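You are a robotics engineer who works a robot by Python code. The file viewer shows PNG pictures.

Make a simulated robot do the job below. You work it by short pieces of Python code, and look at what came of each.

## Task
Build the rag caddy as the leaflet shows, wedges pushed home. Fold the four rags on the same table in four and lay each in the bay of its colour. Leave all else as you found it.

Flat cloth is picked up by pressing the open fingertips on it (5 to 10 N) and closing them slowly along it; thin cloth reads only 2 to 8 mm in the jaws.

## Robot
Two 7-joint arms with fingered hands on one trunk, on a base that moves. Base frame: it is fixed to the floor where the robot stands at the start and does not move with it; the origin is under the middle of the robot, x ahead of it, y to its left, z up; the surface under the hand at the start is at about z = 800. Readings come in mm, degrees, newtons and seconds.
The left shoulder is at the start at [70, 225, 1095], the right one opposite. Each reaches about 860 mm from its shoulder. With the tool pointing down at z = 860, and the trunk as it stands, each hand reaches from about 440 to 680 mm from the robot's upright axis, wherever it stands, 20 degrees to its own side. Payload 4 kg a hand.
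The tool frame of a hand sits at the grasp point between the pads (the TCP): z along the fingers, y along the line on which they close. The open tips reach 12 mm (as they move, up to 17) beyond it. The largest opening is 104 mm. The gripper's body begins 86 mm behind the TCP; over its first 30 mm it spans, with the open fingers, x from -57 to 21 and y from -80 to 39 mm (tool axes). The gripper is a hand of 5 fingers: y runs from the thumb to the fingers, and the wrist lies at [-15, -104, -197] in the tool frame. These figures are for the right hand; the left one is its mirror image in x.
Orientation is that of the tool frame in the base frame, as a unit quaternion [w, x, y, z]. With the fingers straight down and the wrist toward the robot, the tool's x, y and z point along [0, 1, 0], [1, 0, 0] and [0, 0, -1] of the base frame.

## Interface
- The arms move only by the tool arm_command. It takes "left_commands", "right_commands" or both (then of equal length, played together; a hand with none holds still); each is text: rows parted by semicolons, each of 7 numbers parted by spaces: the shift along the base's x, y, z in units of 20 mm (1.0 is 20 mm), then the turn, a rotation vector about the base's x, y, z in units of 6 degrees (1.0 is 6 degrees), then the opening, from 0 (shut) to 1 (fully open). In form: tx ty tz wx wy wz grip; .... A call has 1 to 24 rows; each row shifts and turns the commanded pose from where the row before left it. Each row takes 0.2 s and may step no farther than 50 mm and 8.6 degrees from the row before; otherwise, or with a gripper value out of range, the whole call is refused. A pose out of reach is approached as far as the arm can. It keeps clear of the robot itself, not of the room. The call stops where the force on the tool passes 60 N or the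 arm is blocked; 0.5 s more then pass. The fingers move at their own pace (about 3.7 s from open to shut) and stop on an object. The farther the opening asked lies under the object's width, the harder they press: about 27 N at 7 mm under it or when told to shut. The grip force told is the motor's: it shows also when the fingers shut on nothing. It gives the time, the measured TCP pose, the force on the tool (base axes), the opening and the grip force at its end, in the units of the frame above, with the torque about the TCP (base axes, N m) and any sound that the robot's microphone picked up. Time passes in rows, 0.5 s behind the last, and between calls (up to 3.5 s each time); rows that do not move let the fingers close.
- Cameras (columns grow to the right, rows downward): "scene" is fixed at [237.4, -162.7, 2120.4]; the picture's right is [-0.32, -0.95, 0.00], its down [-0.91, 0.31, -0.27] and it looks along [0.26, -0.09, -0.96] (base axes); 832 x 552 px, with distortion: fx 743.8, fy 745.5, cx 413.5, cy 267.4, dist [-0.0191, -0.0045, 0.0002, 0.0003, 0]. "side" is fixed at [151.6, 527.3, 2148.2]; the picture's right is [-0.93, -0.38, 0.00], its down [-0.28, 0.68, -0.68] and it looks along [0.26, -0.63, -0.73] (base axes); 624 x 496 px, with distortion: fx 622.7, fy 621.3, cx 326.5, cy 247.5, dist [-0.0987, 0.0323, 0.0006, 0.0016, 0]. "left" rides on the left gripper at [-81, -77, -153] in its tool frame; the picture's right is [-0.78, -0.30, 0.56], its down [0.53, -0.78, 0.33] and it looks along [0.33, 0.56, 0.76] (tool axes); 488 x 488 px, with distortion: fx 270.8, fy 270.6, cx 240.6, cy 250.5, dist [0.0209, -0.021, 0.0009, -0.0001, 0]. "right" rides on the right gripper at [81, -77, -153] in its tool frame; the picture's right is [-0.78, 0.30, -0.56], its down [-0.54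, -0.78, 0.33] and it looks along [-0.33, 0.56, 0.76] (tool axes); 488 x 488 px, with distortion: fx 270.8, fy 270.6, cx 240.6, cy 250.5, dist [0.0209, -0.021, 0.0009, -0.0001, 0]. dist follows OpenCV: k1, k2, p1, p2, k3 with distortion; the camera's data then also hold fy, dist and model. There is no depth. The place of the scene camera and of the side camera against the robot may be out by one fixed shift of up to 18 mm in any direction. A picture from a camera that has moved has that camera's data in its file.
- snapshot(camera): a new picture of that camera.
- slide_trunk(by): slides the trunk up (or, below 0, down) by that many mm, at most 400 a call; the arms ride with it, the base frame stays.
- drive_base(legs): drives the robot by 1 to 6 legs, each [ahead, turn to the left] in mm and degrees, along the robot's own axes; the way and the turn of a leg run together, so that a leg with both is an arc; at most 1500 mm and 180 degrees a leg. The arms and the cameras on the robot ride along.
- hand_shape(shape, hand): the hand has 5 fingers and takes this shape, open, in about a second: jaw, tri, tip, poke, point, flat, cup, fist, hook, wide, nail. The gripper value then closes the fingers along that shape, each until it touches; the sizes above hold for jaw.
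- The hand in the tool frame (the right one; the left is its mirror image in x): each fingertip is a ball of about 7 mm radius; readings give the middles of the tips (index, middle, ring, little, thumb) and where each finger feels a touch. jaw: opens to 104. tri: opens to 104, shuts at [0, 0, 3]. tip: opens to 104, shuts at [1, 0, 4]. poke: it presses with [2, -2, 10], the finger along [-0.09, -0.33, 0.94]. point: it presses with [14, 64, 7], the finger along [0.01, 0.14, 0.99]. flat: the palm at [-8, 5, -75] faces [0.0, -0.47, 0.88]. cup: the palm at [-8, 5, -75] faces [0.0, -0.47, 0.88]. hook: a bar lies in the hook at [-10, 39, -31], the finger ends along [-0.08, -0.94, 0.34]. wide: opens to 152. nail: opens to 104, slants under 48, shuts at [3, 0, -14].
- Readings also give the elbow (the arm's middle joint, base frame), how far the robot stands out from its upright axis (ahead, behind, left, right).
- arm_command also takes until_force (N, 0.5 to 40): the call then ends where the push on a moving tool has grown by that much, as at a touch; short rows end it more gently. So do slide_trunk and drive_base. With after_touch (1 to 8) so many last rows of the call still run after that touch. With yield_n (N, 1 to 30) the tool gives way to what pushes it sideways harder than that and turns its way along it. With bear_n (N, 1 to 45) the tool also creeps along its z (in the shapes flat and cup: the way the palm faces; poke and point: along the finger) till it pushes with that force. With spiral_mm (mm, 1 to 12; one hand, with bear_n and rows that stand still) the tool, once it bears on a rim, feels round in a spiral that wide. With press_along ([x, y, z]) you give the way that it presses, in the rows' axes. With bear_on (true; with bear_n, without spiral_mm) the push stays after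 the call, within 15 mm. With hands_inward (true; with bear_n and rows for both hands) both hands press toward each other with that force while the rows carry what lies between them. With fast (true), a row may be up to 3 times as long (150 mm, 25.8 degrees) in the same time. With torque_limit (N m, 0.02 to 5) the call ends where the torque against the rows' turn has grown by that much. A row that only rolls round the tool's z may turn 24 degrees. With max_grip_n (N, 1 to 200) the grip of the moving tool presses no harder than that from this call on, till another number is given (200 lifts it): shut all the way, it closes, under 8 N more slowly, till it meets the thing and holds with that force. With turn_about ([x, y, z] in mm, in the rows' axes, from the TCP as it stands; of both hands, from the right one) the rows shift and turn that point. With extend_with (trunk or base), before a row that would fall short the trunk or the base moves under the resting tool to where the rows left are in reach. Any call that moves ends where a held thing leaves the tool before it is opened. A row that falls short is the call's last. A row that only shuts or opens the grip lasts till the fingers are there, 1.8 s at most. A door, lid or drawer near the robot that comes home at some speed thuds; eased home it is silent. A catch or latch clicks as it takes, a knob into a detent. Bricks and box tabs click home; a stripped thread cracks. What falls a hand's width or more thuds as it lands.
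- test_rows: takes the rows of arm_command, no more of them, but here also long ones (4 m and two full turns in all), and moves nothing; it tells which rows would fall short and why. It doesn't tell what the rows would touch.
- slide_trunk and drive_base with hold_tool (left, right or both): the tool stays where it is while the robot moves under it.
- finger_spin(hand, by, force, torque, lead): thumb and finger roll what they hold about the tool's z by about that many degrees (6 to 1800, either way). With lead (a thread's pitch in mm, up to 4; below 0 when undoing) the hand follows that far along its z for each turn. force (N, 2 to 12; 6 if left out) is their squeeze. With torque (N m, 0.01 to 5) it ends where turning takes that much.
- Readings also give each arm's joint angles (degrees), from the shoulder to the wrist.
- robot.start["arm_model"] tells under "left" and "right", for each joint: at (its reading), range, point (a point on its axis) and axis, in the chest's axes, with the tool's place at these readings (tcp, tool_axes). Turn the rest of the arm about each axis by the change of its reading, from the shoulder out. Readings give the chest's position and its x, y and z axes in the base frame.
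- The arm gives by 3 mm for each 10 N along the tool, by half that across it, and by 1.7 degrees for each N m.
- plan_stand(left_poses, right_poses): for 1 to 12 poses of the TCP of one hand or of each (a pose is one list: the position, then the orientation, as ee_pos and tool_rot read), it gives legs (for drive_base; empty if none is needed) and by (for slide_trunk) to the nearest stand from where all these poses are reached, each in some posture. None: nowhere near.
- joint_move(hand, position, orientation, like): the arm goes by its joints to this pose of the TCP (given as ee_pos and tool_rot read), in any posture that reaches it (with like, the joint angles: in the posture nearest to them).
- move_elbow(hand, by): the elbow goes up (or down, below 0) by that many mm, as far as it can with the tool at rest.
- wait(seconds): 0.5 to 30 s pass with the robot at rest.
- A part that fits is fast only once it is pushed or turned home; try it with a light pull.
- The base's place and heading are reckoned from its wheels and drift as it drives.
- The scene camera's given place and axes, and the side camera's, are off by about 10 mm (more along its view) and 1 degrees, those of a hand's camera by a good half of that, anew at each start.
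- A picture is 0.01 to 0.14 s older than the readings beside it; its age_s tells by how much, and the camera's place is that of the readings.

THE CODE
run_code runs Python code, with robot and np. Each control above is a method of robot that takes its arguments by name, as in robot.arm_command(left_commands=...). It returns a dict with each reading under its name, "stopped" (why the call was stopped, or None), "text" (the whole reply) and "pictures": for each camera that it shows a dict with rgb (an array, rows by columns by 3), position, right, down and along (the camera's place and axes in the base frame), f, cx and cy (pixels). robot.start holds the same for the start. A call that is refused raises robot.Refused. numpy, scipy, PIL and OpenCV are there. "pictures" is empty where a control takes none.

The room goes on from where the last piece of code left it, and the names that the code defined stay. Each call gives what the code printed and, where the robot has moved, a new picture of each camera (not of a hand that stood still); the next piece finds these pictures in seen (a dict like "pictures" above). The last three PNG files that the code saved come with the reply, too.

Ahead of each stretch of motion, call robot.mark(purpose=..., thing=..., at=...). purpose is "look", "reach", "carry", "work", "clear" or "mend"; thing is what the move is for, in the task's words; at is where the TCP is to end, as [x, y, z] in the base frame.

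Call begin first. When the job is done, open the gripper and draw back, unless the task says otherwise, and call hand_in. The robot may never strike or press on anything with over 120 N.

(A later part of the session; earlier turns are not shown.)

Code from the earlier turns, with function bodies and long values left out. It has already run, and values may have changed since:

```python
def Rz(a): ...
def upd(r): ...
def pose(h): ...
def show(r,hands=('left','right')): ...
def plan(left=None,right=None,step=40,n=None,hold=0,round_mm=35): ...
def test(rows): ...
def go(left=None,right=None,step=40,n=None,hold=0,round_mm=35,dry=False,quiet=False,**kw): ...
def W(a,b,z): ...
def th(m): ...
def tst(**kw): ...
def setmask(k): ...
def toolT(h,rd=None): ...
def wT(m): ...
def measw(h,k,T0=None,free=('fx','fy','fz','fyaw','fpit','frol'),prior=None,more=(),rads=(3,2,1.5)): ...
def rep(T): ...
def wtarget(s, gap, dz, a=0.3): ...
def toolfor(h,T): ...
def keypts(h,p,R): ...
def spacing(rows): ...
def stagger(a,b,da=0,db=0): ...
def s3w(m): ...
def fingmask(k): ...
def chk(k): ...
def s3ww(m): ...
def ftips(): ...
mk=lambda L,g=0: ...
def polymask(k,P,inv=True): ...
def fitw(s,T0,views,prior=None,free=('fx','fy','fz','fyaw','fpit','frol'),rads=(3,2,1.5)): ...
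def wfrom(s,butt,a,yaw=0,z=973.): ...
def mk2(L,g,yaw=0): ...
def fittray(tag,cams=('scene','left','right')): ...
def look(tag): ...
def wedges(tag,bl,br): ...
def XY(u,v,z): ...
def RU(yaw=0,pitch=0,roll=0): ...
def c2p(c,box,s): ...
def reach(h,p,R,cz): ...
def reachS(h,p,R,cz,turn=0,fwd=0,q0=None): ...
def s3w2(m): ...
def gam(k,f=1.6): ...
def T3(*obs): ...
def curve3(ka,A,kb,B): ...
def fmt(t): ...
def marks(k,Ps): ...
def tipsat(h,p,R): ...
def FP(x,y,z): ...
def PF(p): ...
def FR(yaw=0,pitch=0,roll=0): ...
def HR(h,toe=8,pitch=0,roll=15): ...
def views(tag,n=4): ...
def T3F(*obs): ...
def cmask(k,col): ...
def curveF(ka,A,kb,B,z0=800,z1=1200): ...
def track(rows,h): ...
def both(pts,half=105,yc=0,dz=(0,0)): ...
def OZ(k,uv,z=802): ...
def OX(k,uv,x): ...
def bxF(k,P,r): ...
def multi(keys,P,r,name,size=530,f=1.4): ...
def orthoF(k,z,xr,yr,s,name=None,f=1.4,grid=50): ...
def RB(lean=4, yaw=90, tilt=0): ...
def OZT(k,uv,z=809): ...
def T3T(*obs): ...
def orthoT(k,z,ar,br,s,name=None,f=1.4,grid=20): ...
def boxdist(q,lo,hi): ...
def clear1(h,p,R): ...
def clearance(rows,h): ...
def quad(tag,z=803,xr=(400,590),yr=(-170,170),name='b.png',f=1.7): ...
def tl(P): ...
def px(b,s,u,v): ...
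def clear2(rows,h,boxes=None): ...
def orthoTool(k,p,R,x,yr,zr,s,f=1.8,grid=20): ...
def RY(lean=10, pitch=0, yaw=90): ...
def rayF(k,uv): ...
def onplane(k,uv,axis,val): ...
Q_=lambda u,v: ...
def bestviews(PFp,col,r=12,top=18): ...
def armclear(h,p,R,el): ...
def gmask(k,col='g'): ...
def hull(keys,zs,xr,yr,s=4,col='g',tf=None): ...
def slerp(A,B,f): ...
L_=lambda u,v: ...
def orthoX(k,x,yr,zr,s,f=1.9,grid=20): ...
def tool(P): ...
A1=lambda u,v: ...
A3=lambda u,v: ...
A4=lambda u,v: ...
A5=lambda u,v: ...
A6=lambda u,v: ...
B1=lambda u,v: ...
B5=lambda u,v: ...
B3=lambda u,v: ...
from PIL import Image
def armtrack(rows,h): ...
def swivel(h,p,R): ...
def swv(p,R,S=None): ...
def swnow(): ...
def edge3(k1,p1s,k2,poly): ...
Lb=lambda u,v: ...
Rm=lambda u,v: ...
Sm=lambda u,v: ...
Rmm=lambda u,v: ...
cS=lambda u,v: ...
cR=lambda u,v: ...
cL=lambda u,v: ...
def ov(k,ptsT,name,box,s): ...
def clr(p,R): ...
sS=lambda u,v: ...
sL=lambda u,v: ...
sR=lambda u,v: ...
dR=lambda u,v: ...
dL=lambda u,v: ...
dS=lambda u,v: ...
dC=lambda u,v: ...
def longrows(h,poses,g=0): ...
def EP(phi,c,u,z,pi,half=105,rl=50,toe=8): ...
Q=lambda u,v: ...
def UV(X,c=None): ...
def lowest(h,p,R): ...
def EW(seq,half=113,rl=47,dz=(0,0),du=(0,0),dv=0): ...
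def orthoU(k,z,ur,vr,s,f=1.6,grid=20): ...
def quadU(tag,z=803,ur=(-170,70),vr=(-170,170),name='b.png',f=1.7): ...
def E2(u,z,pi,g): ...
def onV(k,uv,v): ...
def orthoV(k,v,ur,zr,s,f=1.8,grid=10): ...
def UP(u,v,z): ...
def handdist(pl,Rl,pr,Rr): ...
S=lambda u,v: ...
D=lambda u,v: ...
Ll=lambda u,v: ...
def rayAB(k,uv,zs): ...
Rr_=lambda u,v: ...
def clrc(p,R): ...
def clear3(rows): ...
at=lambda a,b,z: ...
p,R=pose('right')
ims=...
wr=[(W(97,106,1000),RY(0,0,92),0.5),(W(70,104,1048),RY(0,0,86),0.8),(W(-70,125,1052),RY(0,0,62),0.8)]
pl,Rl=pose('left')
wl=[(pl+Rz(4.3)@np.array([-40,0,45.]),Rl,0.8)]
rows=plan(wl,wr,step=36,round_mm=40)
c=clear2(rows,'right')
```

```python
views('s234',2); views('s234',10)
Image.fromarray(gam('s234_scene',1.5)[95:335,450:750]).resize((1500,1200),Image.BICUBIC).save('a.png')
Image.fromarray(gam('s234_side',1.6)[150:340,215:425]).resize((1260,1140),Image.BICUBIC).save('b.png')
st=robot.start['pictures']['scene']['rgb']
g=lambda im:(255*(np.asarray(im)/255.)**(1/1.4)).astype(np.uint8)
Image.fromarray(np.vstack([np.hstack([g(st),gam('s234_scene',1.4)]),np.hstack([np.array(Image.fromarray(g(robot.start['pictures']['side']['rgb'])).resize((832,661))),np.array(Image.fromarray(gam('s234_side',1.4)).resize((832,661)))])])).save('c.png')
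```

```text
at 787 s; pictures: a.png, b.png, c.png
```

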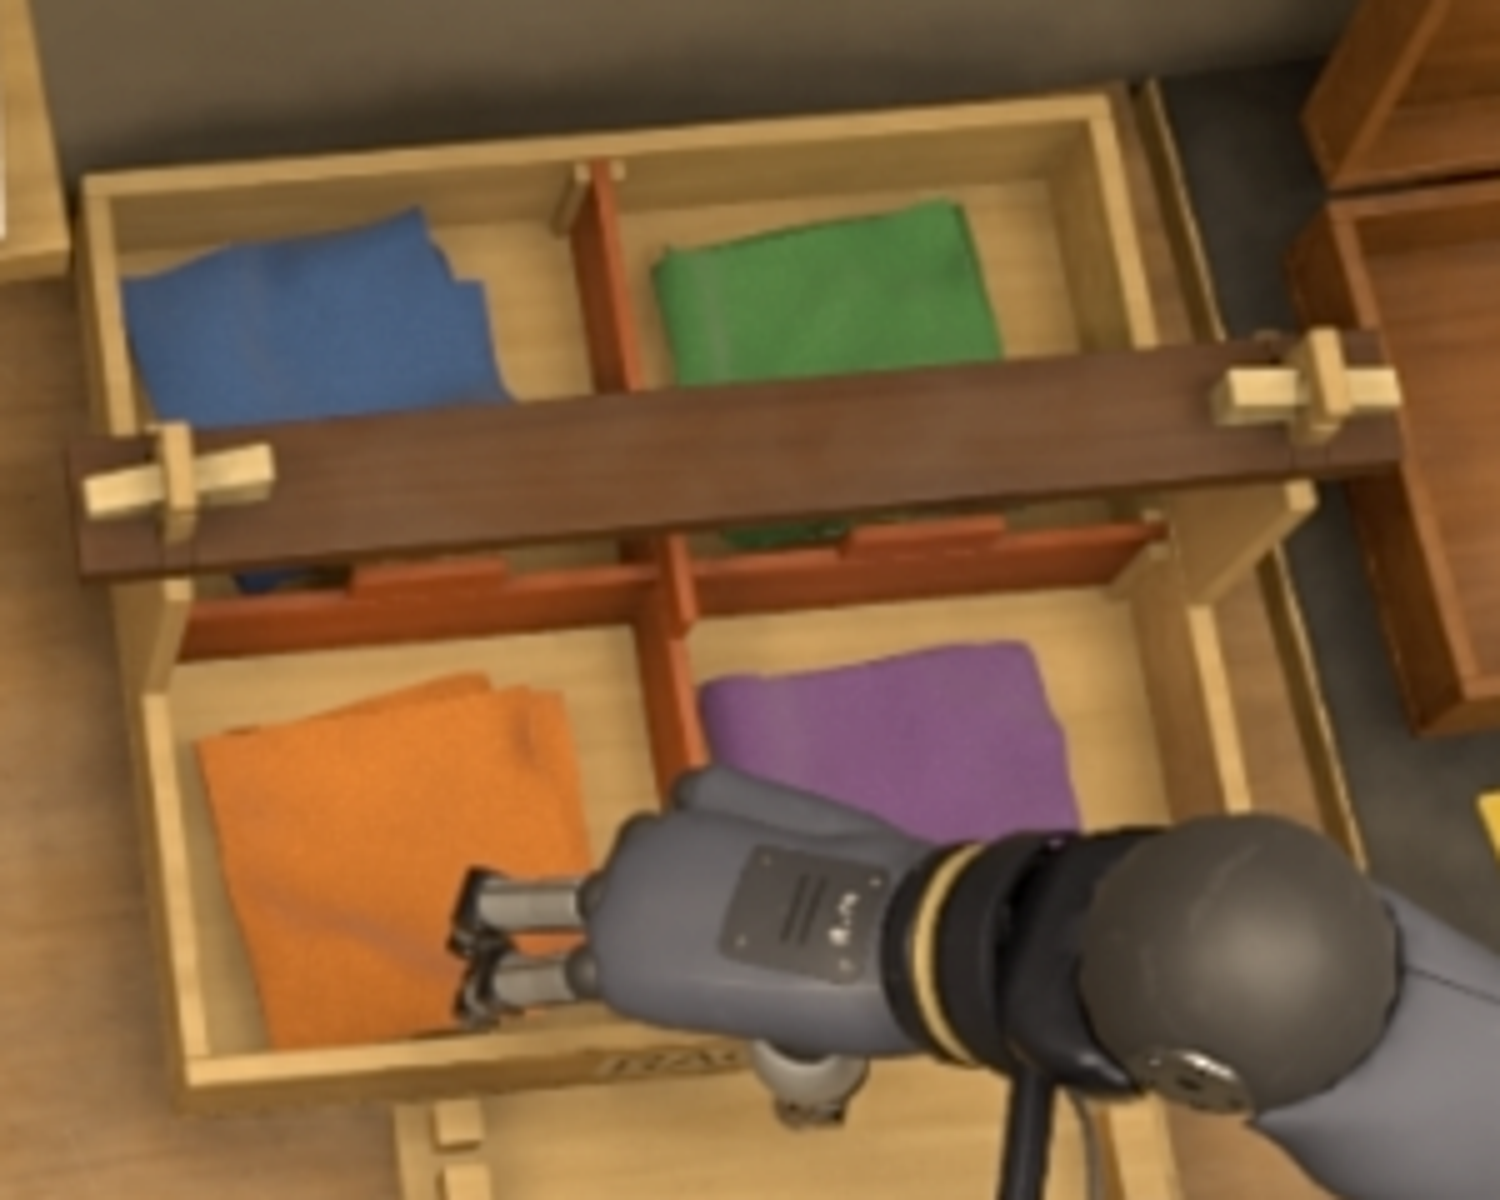

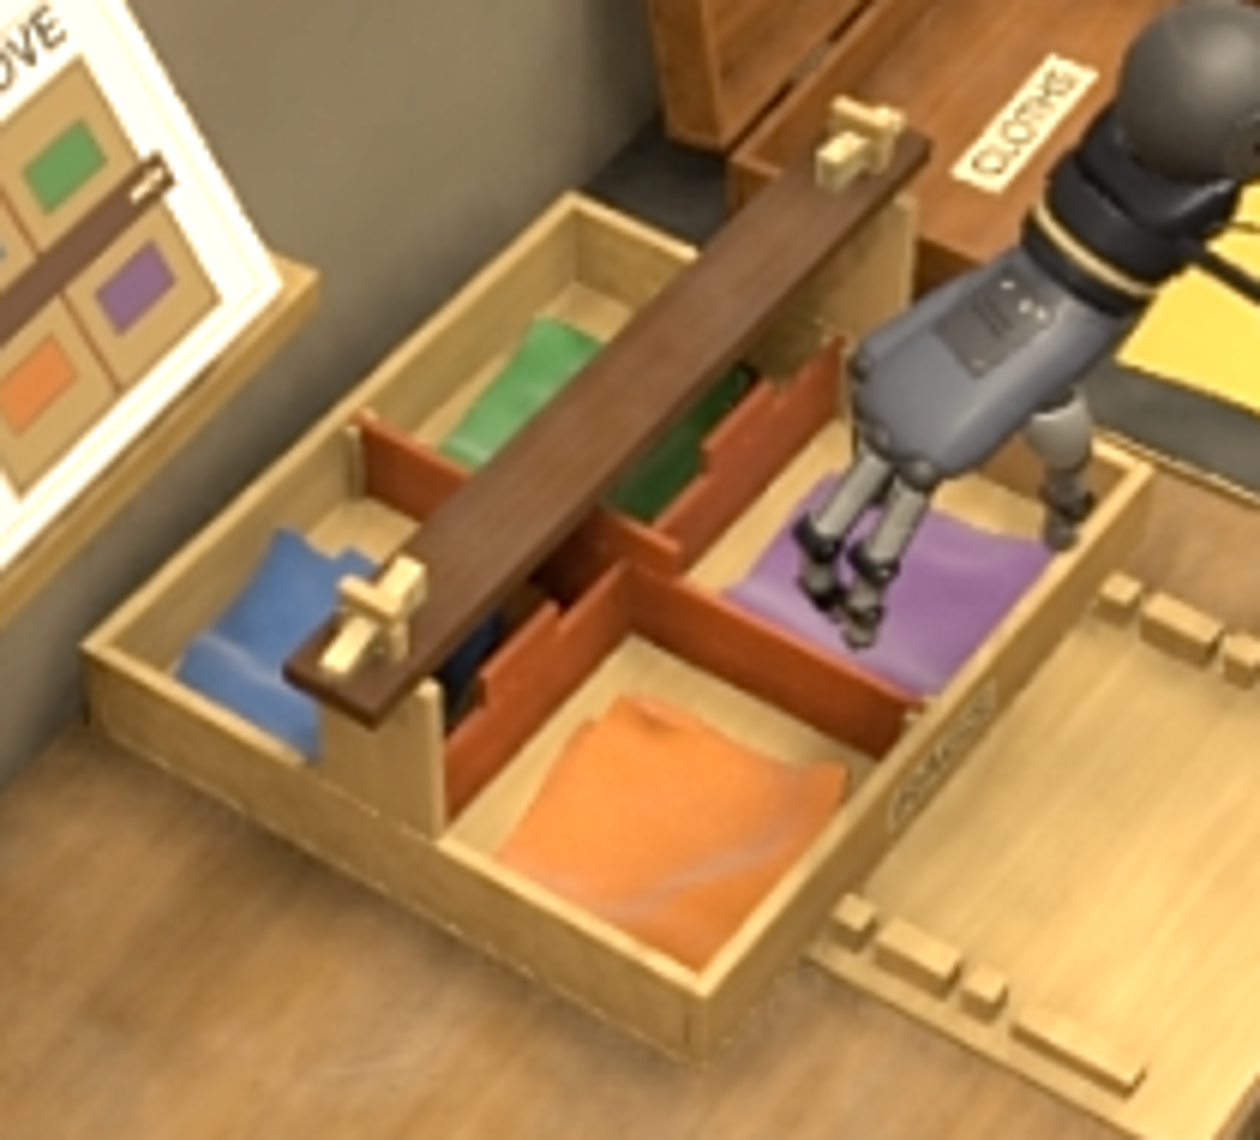

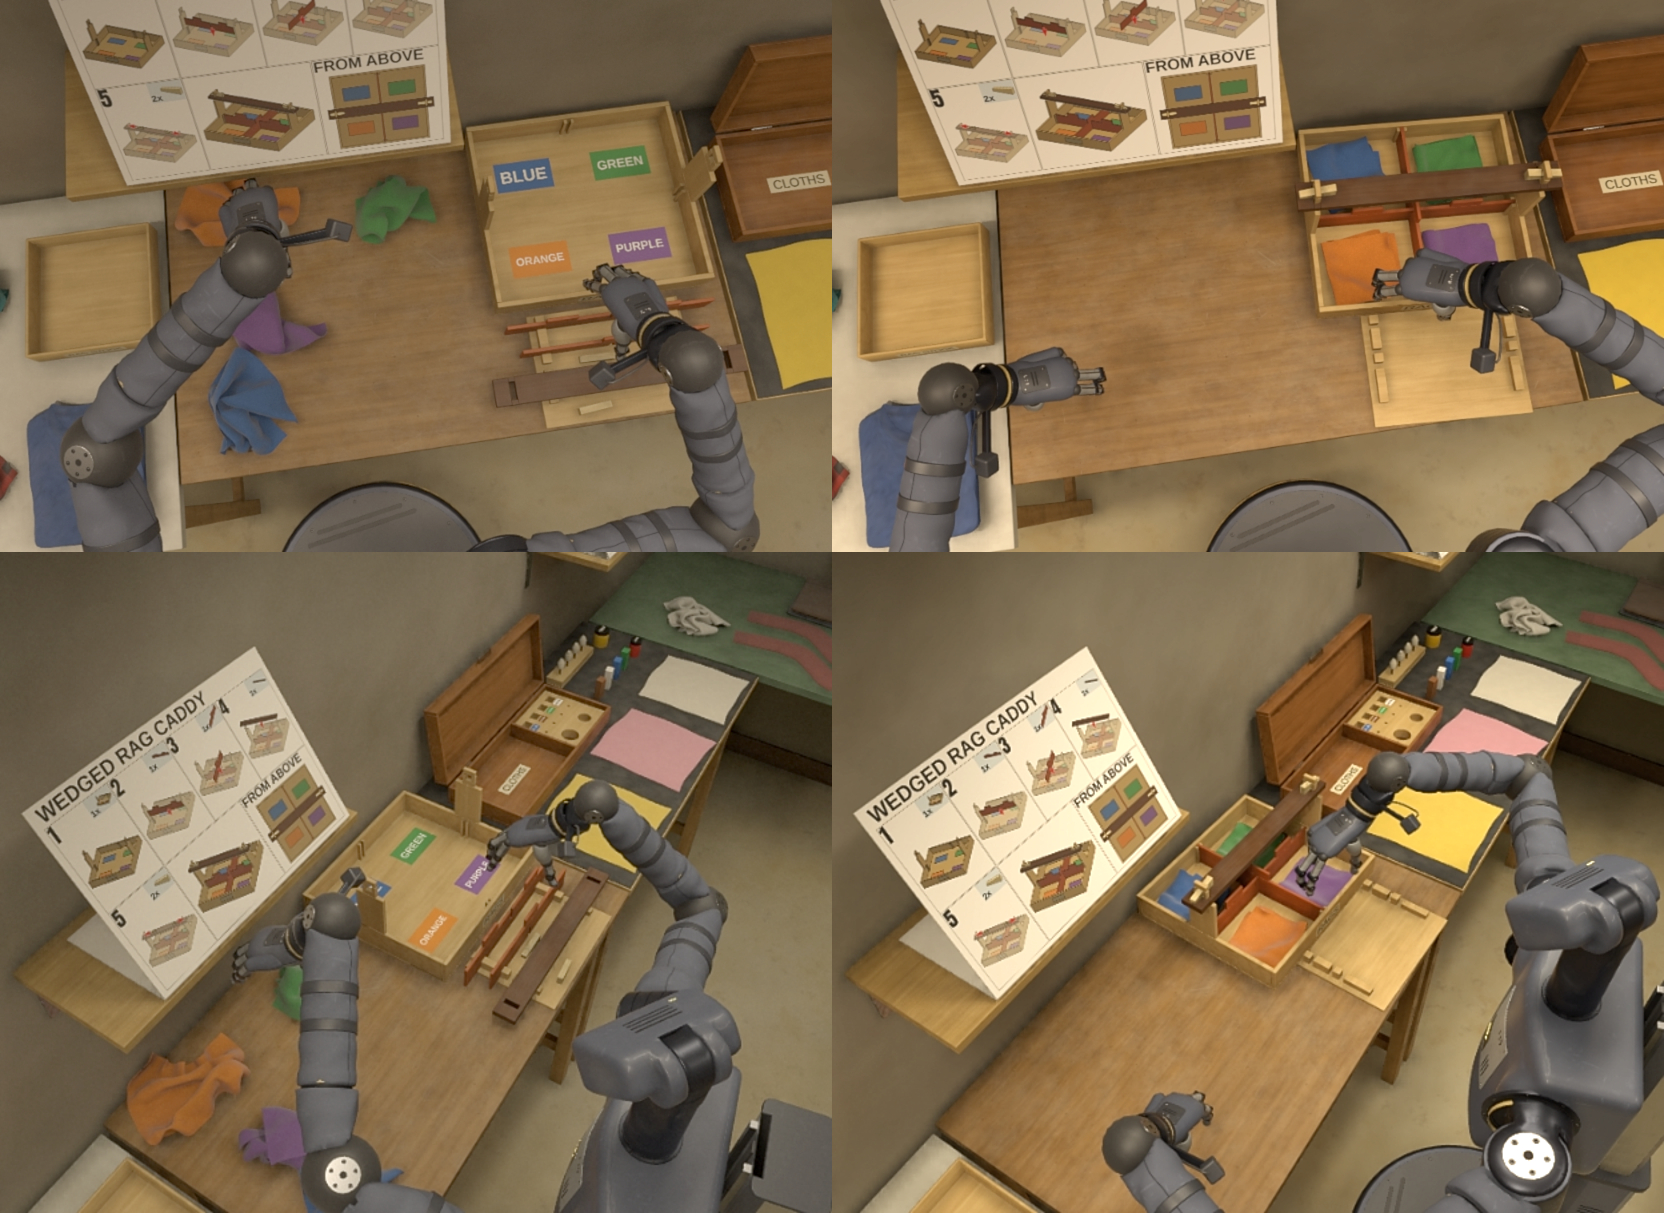

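Request:
hand_in()

```text
Handed in.
```

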